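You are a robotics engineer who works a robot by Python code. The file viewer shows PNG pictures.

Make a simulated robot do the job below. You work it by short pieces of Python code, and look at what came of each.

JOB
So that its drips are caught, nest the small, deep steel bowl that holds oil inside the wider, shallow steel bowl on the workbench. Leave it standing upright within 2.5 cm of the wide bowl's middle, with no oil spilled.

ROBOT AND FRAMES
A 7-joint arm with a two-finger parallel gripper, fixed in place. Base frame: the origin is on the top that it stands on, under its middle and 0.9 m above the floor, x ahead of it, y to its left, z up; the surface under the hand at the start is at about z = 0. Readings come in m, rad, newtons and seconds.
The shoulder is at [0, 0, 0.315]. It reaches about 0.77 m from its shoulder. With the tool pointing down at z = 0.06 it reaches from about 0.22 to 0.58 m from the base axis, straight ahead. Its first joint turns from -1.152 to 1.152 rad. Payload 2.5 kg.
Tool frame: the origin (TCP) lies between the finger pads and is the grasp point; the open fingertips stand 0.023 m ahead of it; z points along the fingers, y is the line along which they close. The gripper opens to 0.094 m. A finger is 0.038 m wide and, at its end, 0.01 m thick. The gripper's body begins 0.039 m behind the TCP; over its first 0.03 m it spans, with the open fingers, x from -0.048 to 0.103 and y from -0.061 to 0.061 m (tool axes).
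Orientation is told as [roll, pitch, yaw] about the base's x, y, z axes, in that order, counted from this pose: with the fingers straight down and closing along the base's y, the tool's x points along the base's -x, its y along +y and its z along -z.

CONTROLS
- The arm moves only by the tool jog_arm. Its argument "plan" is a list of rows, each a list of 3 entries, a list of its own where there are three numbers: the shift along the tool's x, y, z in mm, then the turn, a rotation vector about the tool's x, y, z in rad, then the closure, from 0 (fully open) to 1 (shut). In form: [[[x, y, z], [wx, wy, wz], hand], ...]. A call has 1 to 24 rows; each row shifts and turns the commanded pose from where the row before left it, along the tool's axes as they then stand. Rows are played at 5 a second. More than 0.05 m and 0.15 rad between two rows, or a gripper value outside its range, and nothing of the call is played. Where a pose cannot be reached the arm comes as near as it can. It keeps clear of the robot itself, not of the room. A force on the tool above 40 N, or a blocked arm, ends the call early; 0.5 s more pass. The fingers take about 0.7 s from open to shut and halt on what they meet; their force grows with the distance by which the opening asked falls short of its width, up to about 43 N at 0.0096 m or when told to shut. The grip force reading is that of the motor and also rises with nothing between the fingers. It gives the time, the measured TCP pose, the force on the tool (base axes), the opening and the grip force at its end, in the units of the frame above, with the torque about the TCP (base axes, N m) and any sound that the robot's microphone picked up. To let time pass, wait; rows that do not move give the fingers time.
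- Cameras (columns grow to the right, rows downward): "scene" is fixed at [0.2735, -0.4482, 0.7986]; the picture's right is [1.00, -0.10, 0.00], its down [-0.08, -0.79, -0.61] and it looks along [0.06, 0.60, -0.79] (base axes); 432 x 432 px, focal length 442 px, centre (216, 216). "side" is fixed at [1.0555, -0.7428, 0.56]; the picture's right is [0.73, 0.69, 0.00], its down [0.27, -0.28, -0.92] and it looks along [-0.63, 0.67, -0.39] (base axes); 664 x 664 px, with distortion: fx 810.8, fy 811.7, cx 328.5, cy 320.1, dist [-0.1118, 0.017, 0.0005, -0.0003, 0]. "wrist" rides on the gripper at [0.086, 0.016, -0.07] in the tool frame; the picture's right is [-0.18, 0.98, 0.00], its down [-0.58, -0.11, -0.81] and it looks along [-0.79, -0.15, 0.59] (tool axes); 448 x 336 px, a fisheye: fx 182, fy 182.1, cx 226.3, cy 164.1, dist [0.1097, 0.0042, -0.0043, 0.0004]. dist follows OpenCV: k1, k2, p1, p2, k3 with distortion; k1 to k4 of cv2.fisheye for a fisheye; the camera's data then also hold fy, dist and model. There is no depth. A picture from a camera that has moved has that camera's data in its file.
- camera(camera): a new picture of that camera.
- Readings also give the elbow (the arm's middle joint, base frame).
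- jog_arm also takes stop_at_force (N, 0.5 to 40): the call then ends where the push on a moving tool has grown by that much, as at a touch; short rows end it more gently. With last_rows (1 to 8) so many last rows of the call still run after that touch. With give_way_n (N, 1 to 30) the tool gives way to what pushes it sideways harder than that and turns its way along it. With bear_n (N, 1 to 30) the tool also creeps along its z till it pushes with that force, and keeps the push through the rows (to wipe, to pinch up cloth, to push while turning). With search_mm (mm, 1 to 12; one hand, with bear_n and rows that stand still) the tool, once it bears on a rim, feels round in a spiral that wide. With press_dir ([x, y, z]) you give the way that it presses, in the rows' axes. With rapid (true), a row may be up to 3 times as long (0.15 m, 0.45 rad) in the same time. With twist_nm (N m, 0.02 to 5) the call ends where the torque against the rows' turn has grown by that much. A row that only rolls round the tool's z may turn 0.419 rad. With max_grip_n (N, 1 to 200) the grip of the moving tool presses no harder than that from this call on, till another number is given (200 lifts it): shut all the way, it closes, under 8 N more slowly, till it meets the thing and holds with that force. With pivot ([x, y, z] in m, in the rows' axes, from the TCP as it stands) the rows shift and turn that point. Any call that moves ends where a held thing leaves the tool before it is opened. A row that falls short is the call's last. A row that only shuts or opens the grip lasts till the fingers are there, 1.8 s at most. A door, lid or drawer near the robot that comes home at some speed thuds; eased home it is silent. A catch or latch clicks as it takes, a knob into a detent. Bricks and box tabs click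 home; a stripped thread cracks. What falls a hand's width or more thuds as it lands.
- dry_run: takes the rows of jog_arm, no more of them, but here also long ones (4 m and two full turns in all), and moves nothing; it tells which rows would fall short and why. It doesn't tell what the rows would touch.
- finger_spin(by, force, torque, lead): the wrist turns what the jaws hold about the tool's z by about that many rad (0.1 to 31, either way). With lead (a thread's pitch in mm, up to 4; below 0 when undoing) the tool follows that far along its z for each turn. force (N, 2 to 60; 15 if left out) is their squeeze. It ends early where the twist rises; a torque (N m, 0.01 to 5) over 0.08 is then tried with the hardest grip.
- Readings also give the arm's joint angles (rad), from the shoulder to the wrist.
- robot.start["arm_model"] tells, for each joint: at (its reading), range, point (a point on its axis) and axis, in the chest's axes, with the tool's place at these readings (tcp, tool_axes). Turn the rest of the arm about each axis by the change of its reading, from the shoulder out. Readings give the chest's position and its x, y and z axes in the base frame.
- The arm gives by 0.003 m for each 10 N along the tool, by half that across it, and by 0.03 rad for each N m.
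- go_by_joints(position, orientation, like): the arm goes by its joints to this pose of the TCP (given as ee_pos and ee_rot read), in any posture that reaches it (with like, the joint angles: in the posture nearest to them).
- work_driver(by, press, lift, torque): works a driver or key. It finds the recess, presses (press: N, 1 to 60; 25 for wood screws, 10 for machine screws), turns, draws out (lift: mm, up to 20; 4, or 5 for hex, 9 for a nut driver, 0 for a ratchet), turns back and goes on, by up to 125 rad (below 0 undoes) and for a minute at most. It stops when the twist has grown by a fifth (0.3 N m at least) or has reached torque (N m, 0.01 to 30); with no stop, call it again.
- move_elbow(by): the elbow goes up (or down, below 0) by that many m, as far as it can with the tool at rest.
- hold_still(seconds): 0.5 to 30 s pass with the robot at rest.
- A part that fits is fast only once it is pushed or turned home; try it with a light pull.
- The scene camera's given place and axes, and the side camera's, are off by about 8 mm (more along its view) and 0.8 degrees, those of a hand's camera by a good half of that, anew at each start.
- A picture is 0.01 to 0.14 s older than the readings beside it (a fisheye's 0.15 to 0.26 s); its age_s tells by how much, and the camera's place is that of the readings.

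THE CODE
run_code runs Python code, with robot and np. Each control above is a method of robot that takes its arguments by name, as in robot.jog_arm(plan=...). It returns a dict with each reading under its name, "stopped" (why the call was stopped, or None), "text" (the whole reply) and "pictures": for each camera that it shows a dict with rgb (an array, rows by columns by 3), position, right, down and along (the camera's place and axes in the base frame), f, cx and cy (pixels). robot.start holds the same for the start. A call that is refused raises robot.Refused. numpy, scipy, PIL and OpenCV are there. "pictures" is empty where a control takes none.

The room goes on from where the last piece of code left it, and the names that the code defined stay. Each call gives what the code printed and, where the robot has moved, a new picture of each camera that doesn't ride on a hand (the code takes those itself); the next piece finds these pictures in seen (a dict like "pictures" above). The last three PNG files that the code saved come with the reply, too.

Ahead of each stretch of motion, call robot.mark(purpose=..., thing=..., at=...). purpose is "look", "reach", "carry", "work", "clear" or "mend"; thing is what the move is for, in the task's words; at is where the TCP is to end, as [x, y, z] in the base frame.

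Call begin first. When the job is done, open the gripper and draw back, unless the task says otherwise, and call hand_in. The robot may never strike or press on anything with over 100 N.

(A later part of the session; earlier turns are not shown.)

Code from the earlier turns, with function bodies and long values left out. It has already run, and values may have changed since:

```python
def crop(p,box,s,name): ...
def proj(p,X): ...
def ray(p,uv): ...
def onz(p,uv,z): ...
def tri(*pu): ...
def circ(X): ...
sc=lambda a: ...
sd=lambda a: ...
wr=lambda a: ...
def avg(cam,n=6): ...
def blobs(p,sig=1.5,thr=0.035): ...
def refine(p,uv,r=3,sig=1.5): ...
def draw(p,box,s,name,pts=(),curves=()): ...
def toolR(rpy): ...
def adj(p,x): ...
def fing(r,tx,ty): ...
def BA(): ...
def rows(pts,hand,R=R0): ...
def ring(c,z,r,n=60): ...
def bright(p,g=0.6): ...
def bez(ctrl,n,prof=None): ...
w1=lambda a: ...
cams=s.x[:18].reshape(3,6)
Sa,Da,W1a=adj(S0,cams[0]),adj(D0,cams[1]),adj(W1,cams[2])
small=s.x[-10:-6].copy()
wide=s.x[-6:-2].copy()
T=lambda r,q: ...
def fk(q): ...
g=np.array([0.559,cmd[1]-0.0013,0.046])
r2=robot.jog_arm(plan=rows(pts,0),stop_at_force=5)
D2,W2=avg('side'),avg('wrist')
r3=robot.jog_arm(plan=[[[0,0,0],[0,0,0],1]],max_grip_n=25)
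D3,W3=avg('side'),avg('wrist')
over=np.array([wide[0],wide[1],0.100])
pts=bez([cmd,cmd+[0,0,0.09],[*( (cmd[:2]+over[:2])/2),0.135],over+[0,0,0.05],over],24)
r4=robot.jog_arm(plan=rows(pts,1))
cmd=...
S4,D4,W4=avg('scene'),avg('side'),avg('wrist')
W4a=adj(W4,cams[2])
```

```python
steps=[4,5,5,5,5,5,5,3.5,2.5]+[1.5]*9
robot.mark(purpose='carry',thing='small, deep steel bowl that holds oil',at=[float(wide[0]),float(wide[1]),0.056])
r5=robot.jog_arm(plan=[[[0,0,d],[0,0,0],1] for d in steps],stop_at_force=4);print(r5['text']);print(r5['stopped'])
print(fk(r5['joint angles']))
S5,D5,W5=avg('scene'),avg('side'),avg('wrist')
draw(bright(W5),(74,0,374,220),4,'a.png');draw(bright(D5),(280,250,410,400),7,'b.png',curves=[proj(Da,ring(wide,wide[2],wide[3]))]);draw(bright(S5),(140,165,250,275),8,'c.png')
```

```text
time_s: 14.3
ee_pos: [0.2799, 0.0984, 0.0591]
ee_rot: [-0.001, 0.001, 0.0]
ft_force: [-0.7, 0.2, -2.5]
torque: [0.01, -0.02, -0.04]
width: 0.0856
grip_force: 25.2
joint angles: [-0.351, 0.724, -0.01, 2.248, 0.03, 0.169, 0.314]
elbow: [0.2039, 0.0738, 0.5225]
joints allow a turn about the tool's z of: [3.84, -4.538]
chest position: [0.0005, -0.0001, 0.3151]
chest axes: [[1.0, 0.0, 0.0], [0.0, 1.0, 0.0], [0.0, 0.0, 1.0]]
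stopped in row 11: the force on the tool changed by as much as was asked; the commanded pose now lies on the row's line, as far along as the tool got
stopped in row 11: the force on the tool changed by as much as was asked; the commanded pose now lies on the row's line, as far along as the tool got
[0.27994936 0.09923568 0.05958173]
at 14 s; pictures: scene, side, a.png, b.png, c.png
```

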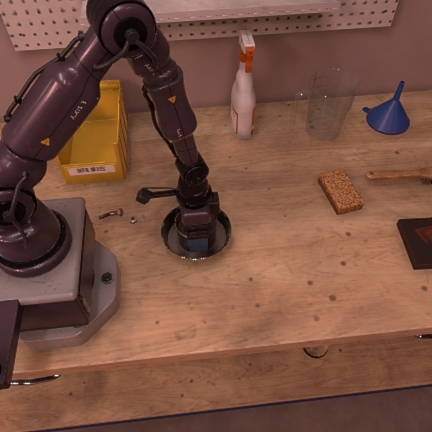

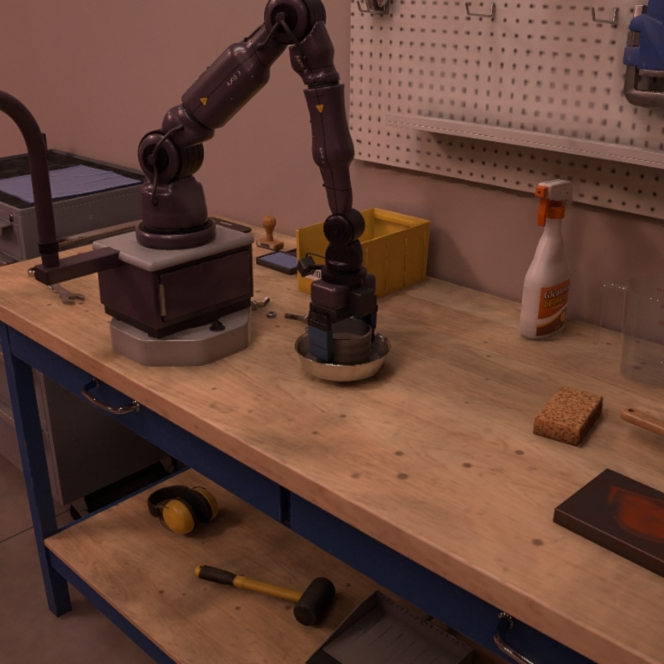

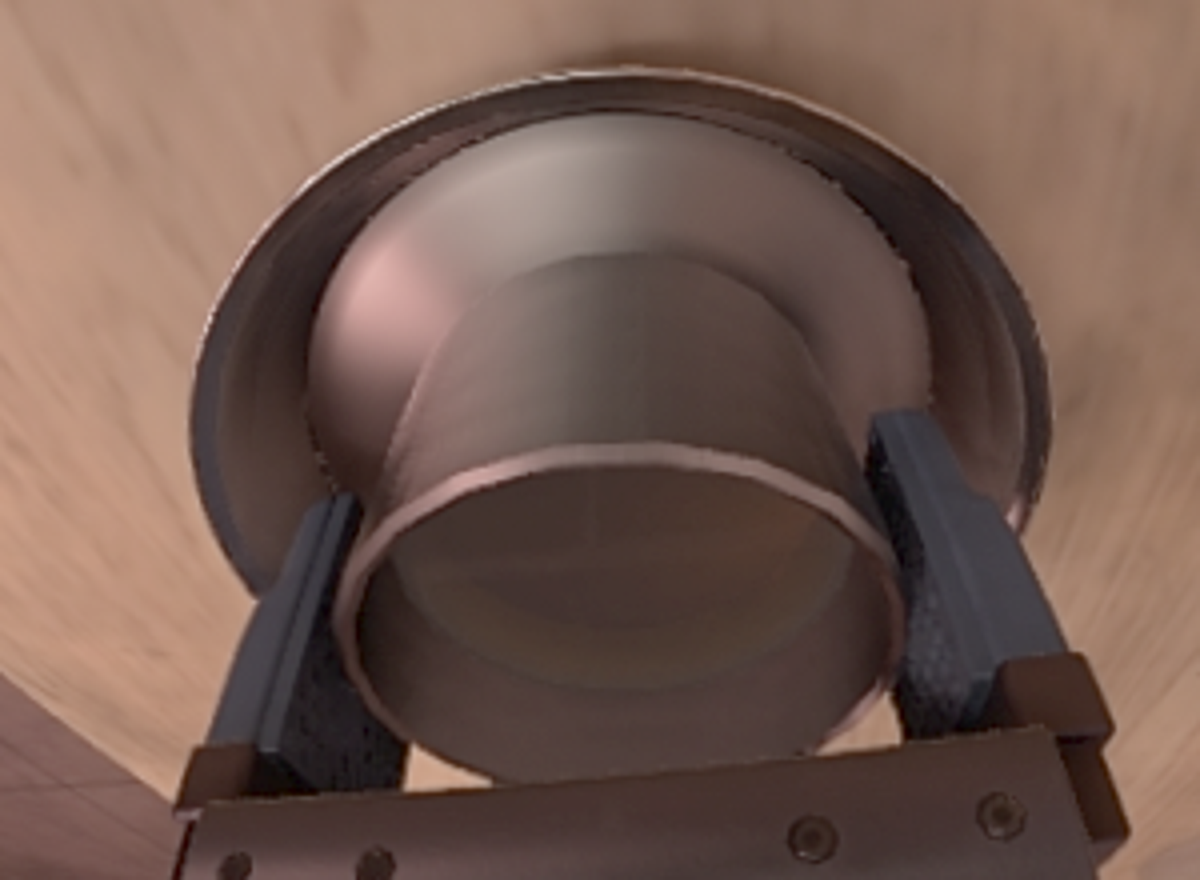

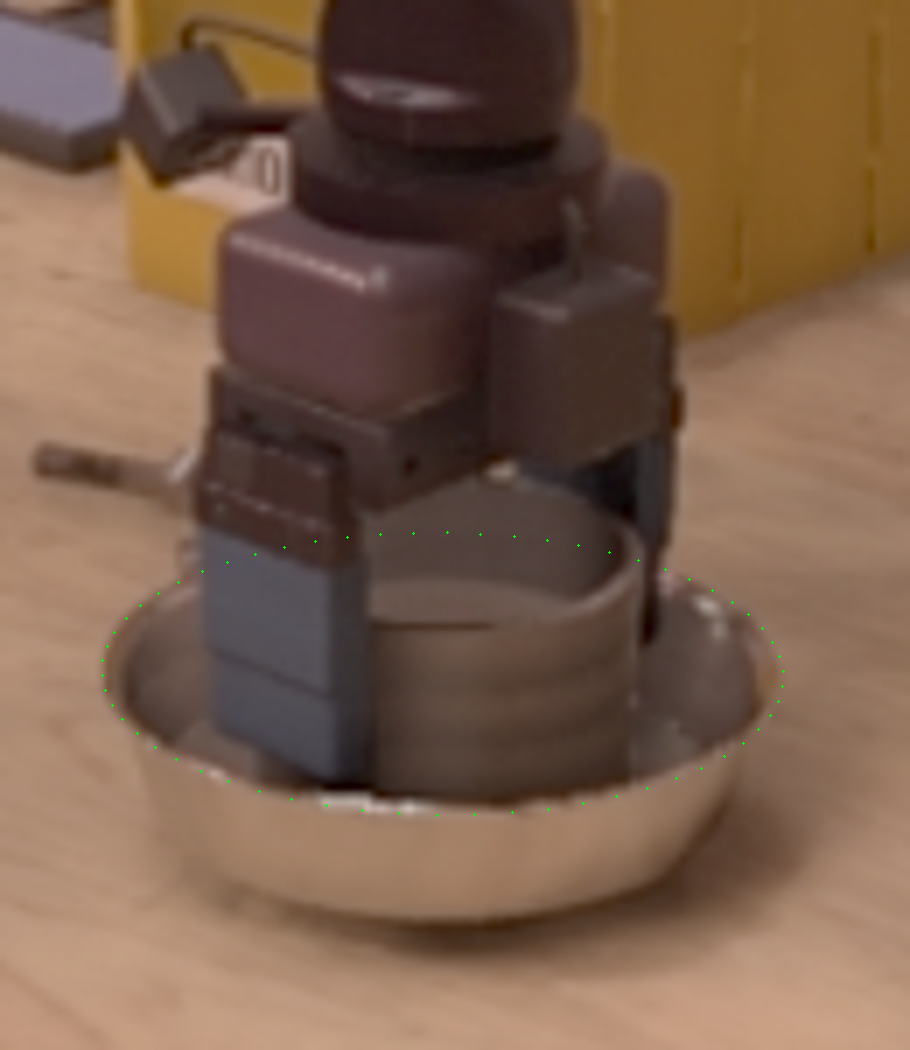

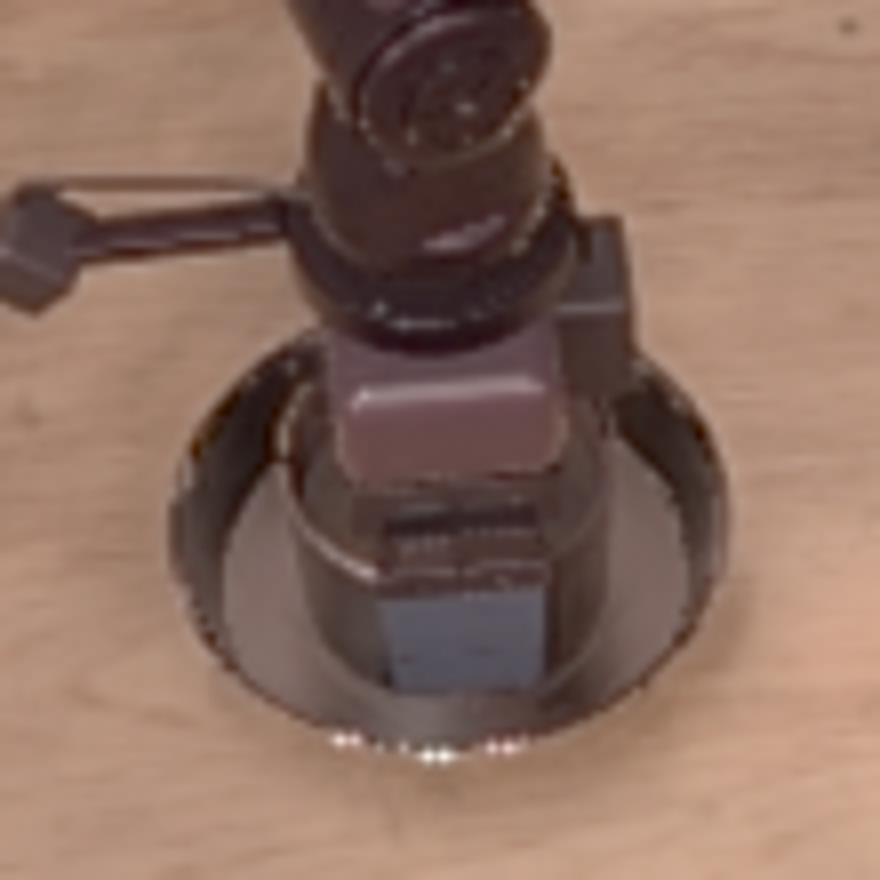

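```python
robot.mark(purpose='carry',thing='small, deep steel bowl that holds oil',at=[float(wide[0]),float(wide[1]),0.058])
r6=robot.jog_arm(plan=[[[0,0,1.2],[0,0,0],1],[[0,0,0],[0,0,0],1],[[0,0,0],[0,0,0],1]]);print(r6['text'])
```

```text
time_s: 15.0
ee_pos: [0.2799, 0.0985, 0.0589]
ee_rot: [-0.001, 0.001, 0.0]
ft_force: [-0.4, -0.6, 2.2]
mean force: [-0.3, -0.2, 2.7]
torque: [-0.02, -0.01, 0.0]
width: 0.0856
grip_force: 25.0
joint angles: [-0.351, 0.724, -0.01, 2.248, 0.03, 0.169, 0.314]
elbow: [0.2039, 0.0738, 0.5225]
joints allow a turn about the tool's z of: [3.84, -4.538]
chest position: [0.0005, -0.0001, 0.3151]
chest axes: [[1.0, 0.0, 0.0], [0.0, 1.0, 0.0], [0.0, 0.0, 1.0]]
at 15 s; pictures: scene, side
```

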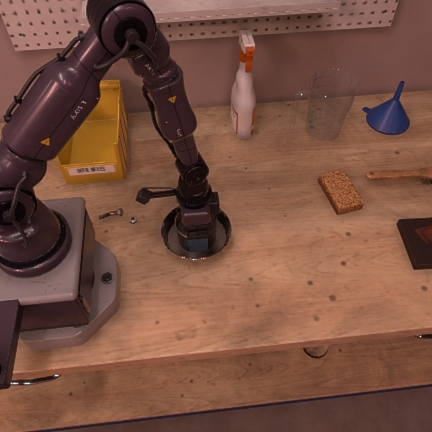

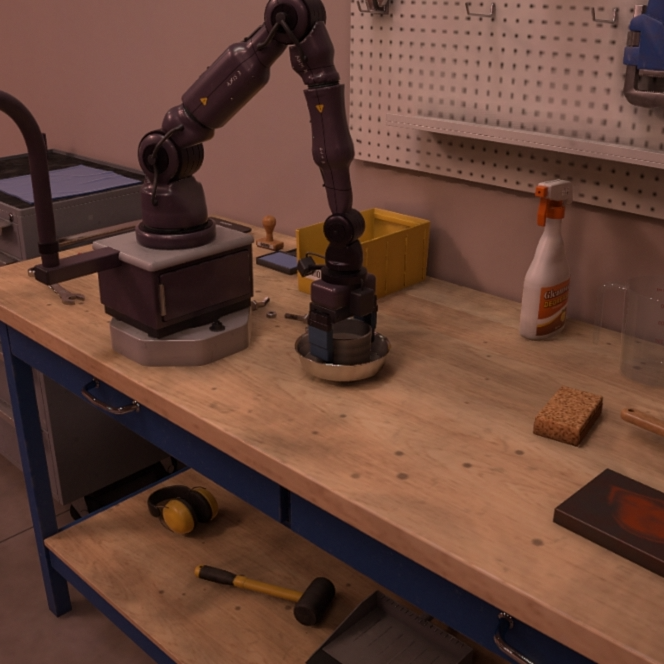

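```python
robot.mark(purpose='clear',thing='small, deep steel bowl that holds oil',at=[float(wide[0]),float(wide[1]),0.22])
r7=robot.jog_arm(plan=[[[0,0,0],[0,0,0],0]]);print(r7['text'])
if r7['width']>0.0925 and not r7['stopped']:
    r8=robot.jog_arm(plan=[[[0,0,-d],[0,0,0],0] for d in (3,6,8,10,12,16,22,26,25,19,11,4)]);print(r8['text'])
S8,D8,W8=avg('scene'),avg('side'),avg('wrist')
W8a=adj(W8,cams[2])
cv=lambda p:[proj(p,ring(wide,wide[2],wide[3])),proj(p,ring(wide,0.0685,small[3]))]
draw(bright(W8),(74,0,374,220),4,'a.png',curves=cv(W8a));draw(bright(D8),(280,290,410,400),8,'b.png',curves=cv(Da));draw(bright(S8),(140,175,250,275),9,'c.png',curves=cv(Sa))
```

```text
time_s: 16.0
ee_pos: [0.2798, 0.0984, 0.0591]
ee_rot: [-0.001, 0.001, 0.0]
ft_force: [-0.7, -0.2, -0.5]
mean force: [0.04, -0.18, -0.52]
torque: [0.01, 0.0, 0.0]
width: 0.0938
grip_force: 0.0
joint angles: [-0.351, 0.724, -0.01, 2.25, 0.03, 0.169, 0.314]
elbow: [0.2039, 0.0738, 0.5225]
joints allow a turn about the tool's z of: [3.84, -4.538]
chest position: [0.0005, -0.0001, 0.3151]
chest axes: [[1.0, 0.0, 0.0], [0.0, 1.0, 0.0], [0.0, 0.0, 1.0]]
time_s: 18.7
ee_pos: [0.2808, 0.0999, 0.2183]
ee_rot: [-0.001, 0.001, 0.0]
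ft_force: [1.3, -0.6, -0.5]
torque: [-0.02, 0.0, 0.0]
width: 0.0938
grip_force: 0.0
joint angles: [-0.374, 0.192, -0.035, 2.26, 0.007, 0.691, 0.333]
elbow: [0.0776, 0.0297, 0.6053]
joints allow a turn about the tool's z of: [2.793, -3.491]
chest position: [0.0005, -0.0001, 0.3151]
chest axes: [[1.0, 0.0, 0.0], [0.0, 1.0, 0.0], [0.0, 0.0, 1.0]]
at 19 s; pictures: scene, side, a.png, b.png, c.png
```

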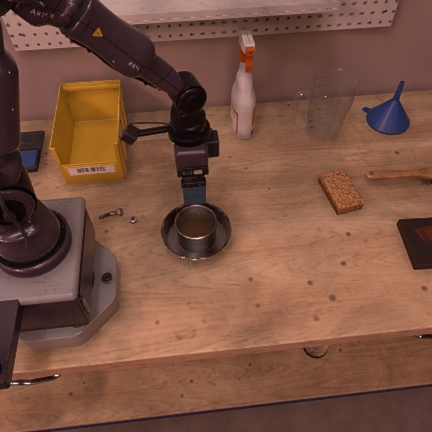

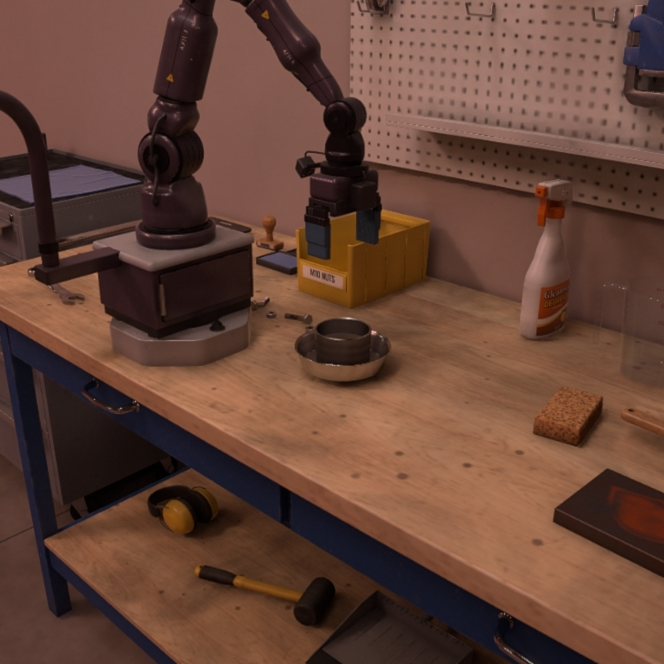

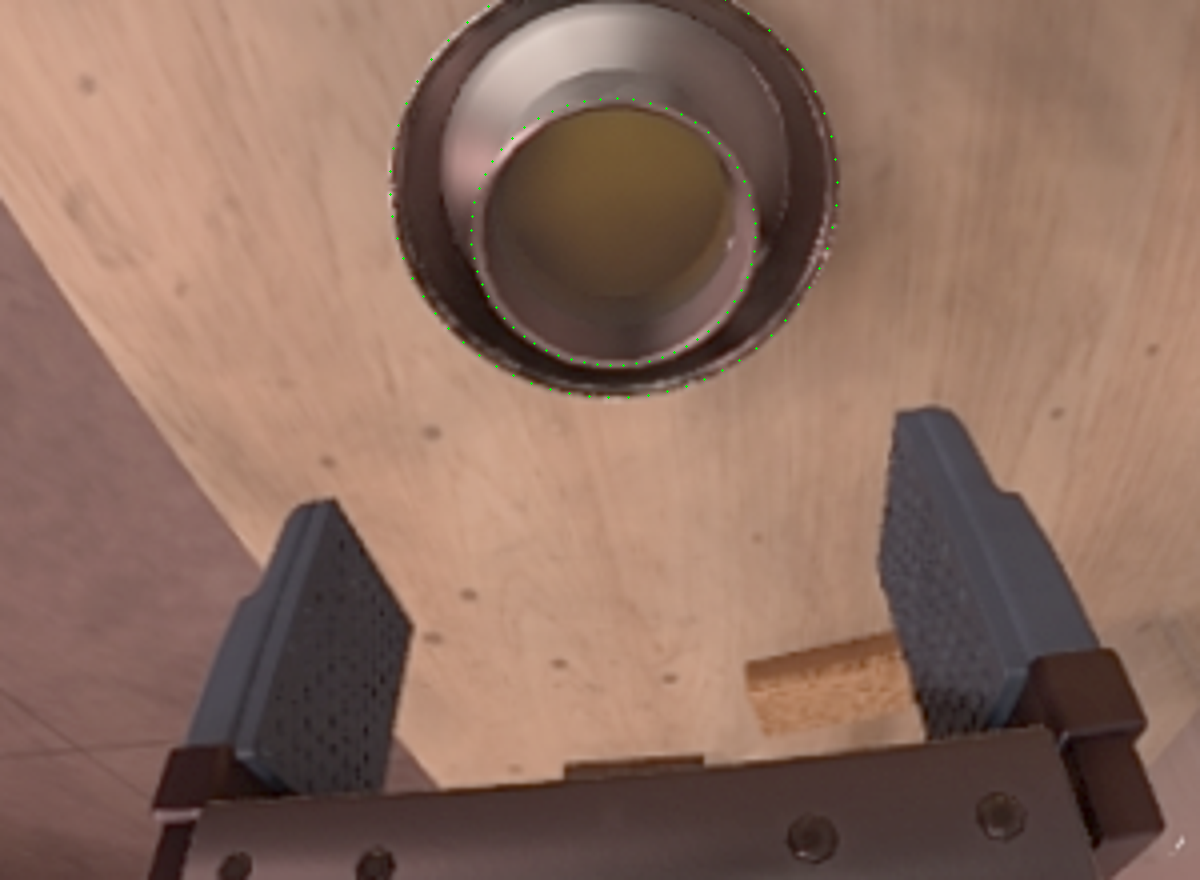

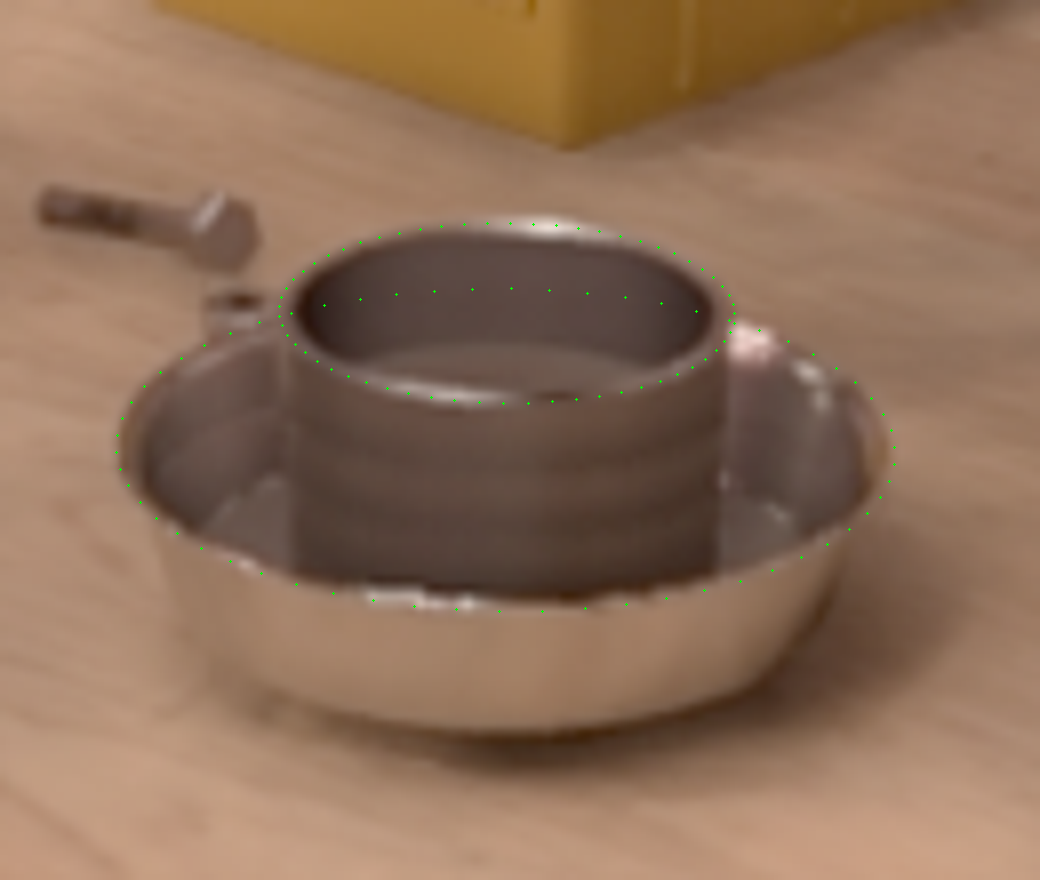

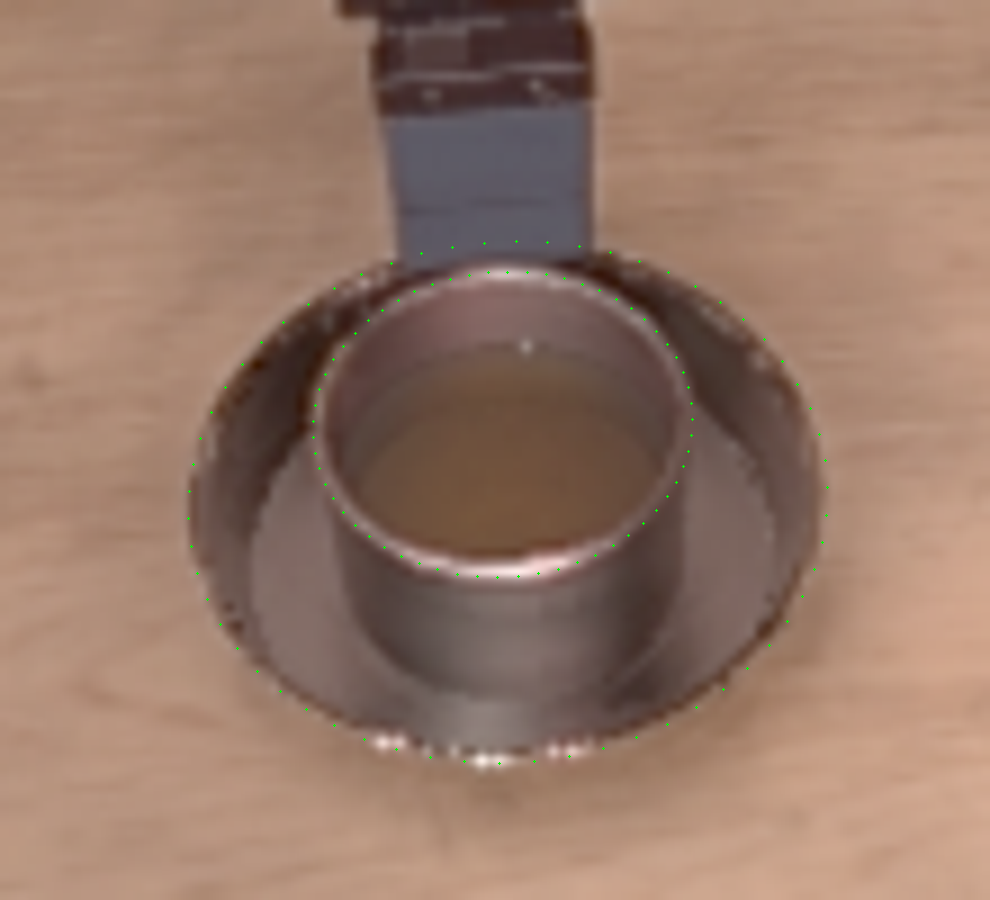

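Request:
hand_in()

```text
Handed in.
```

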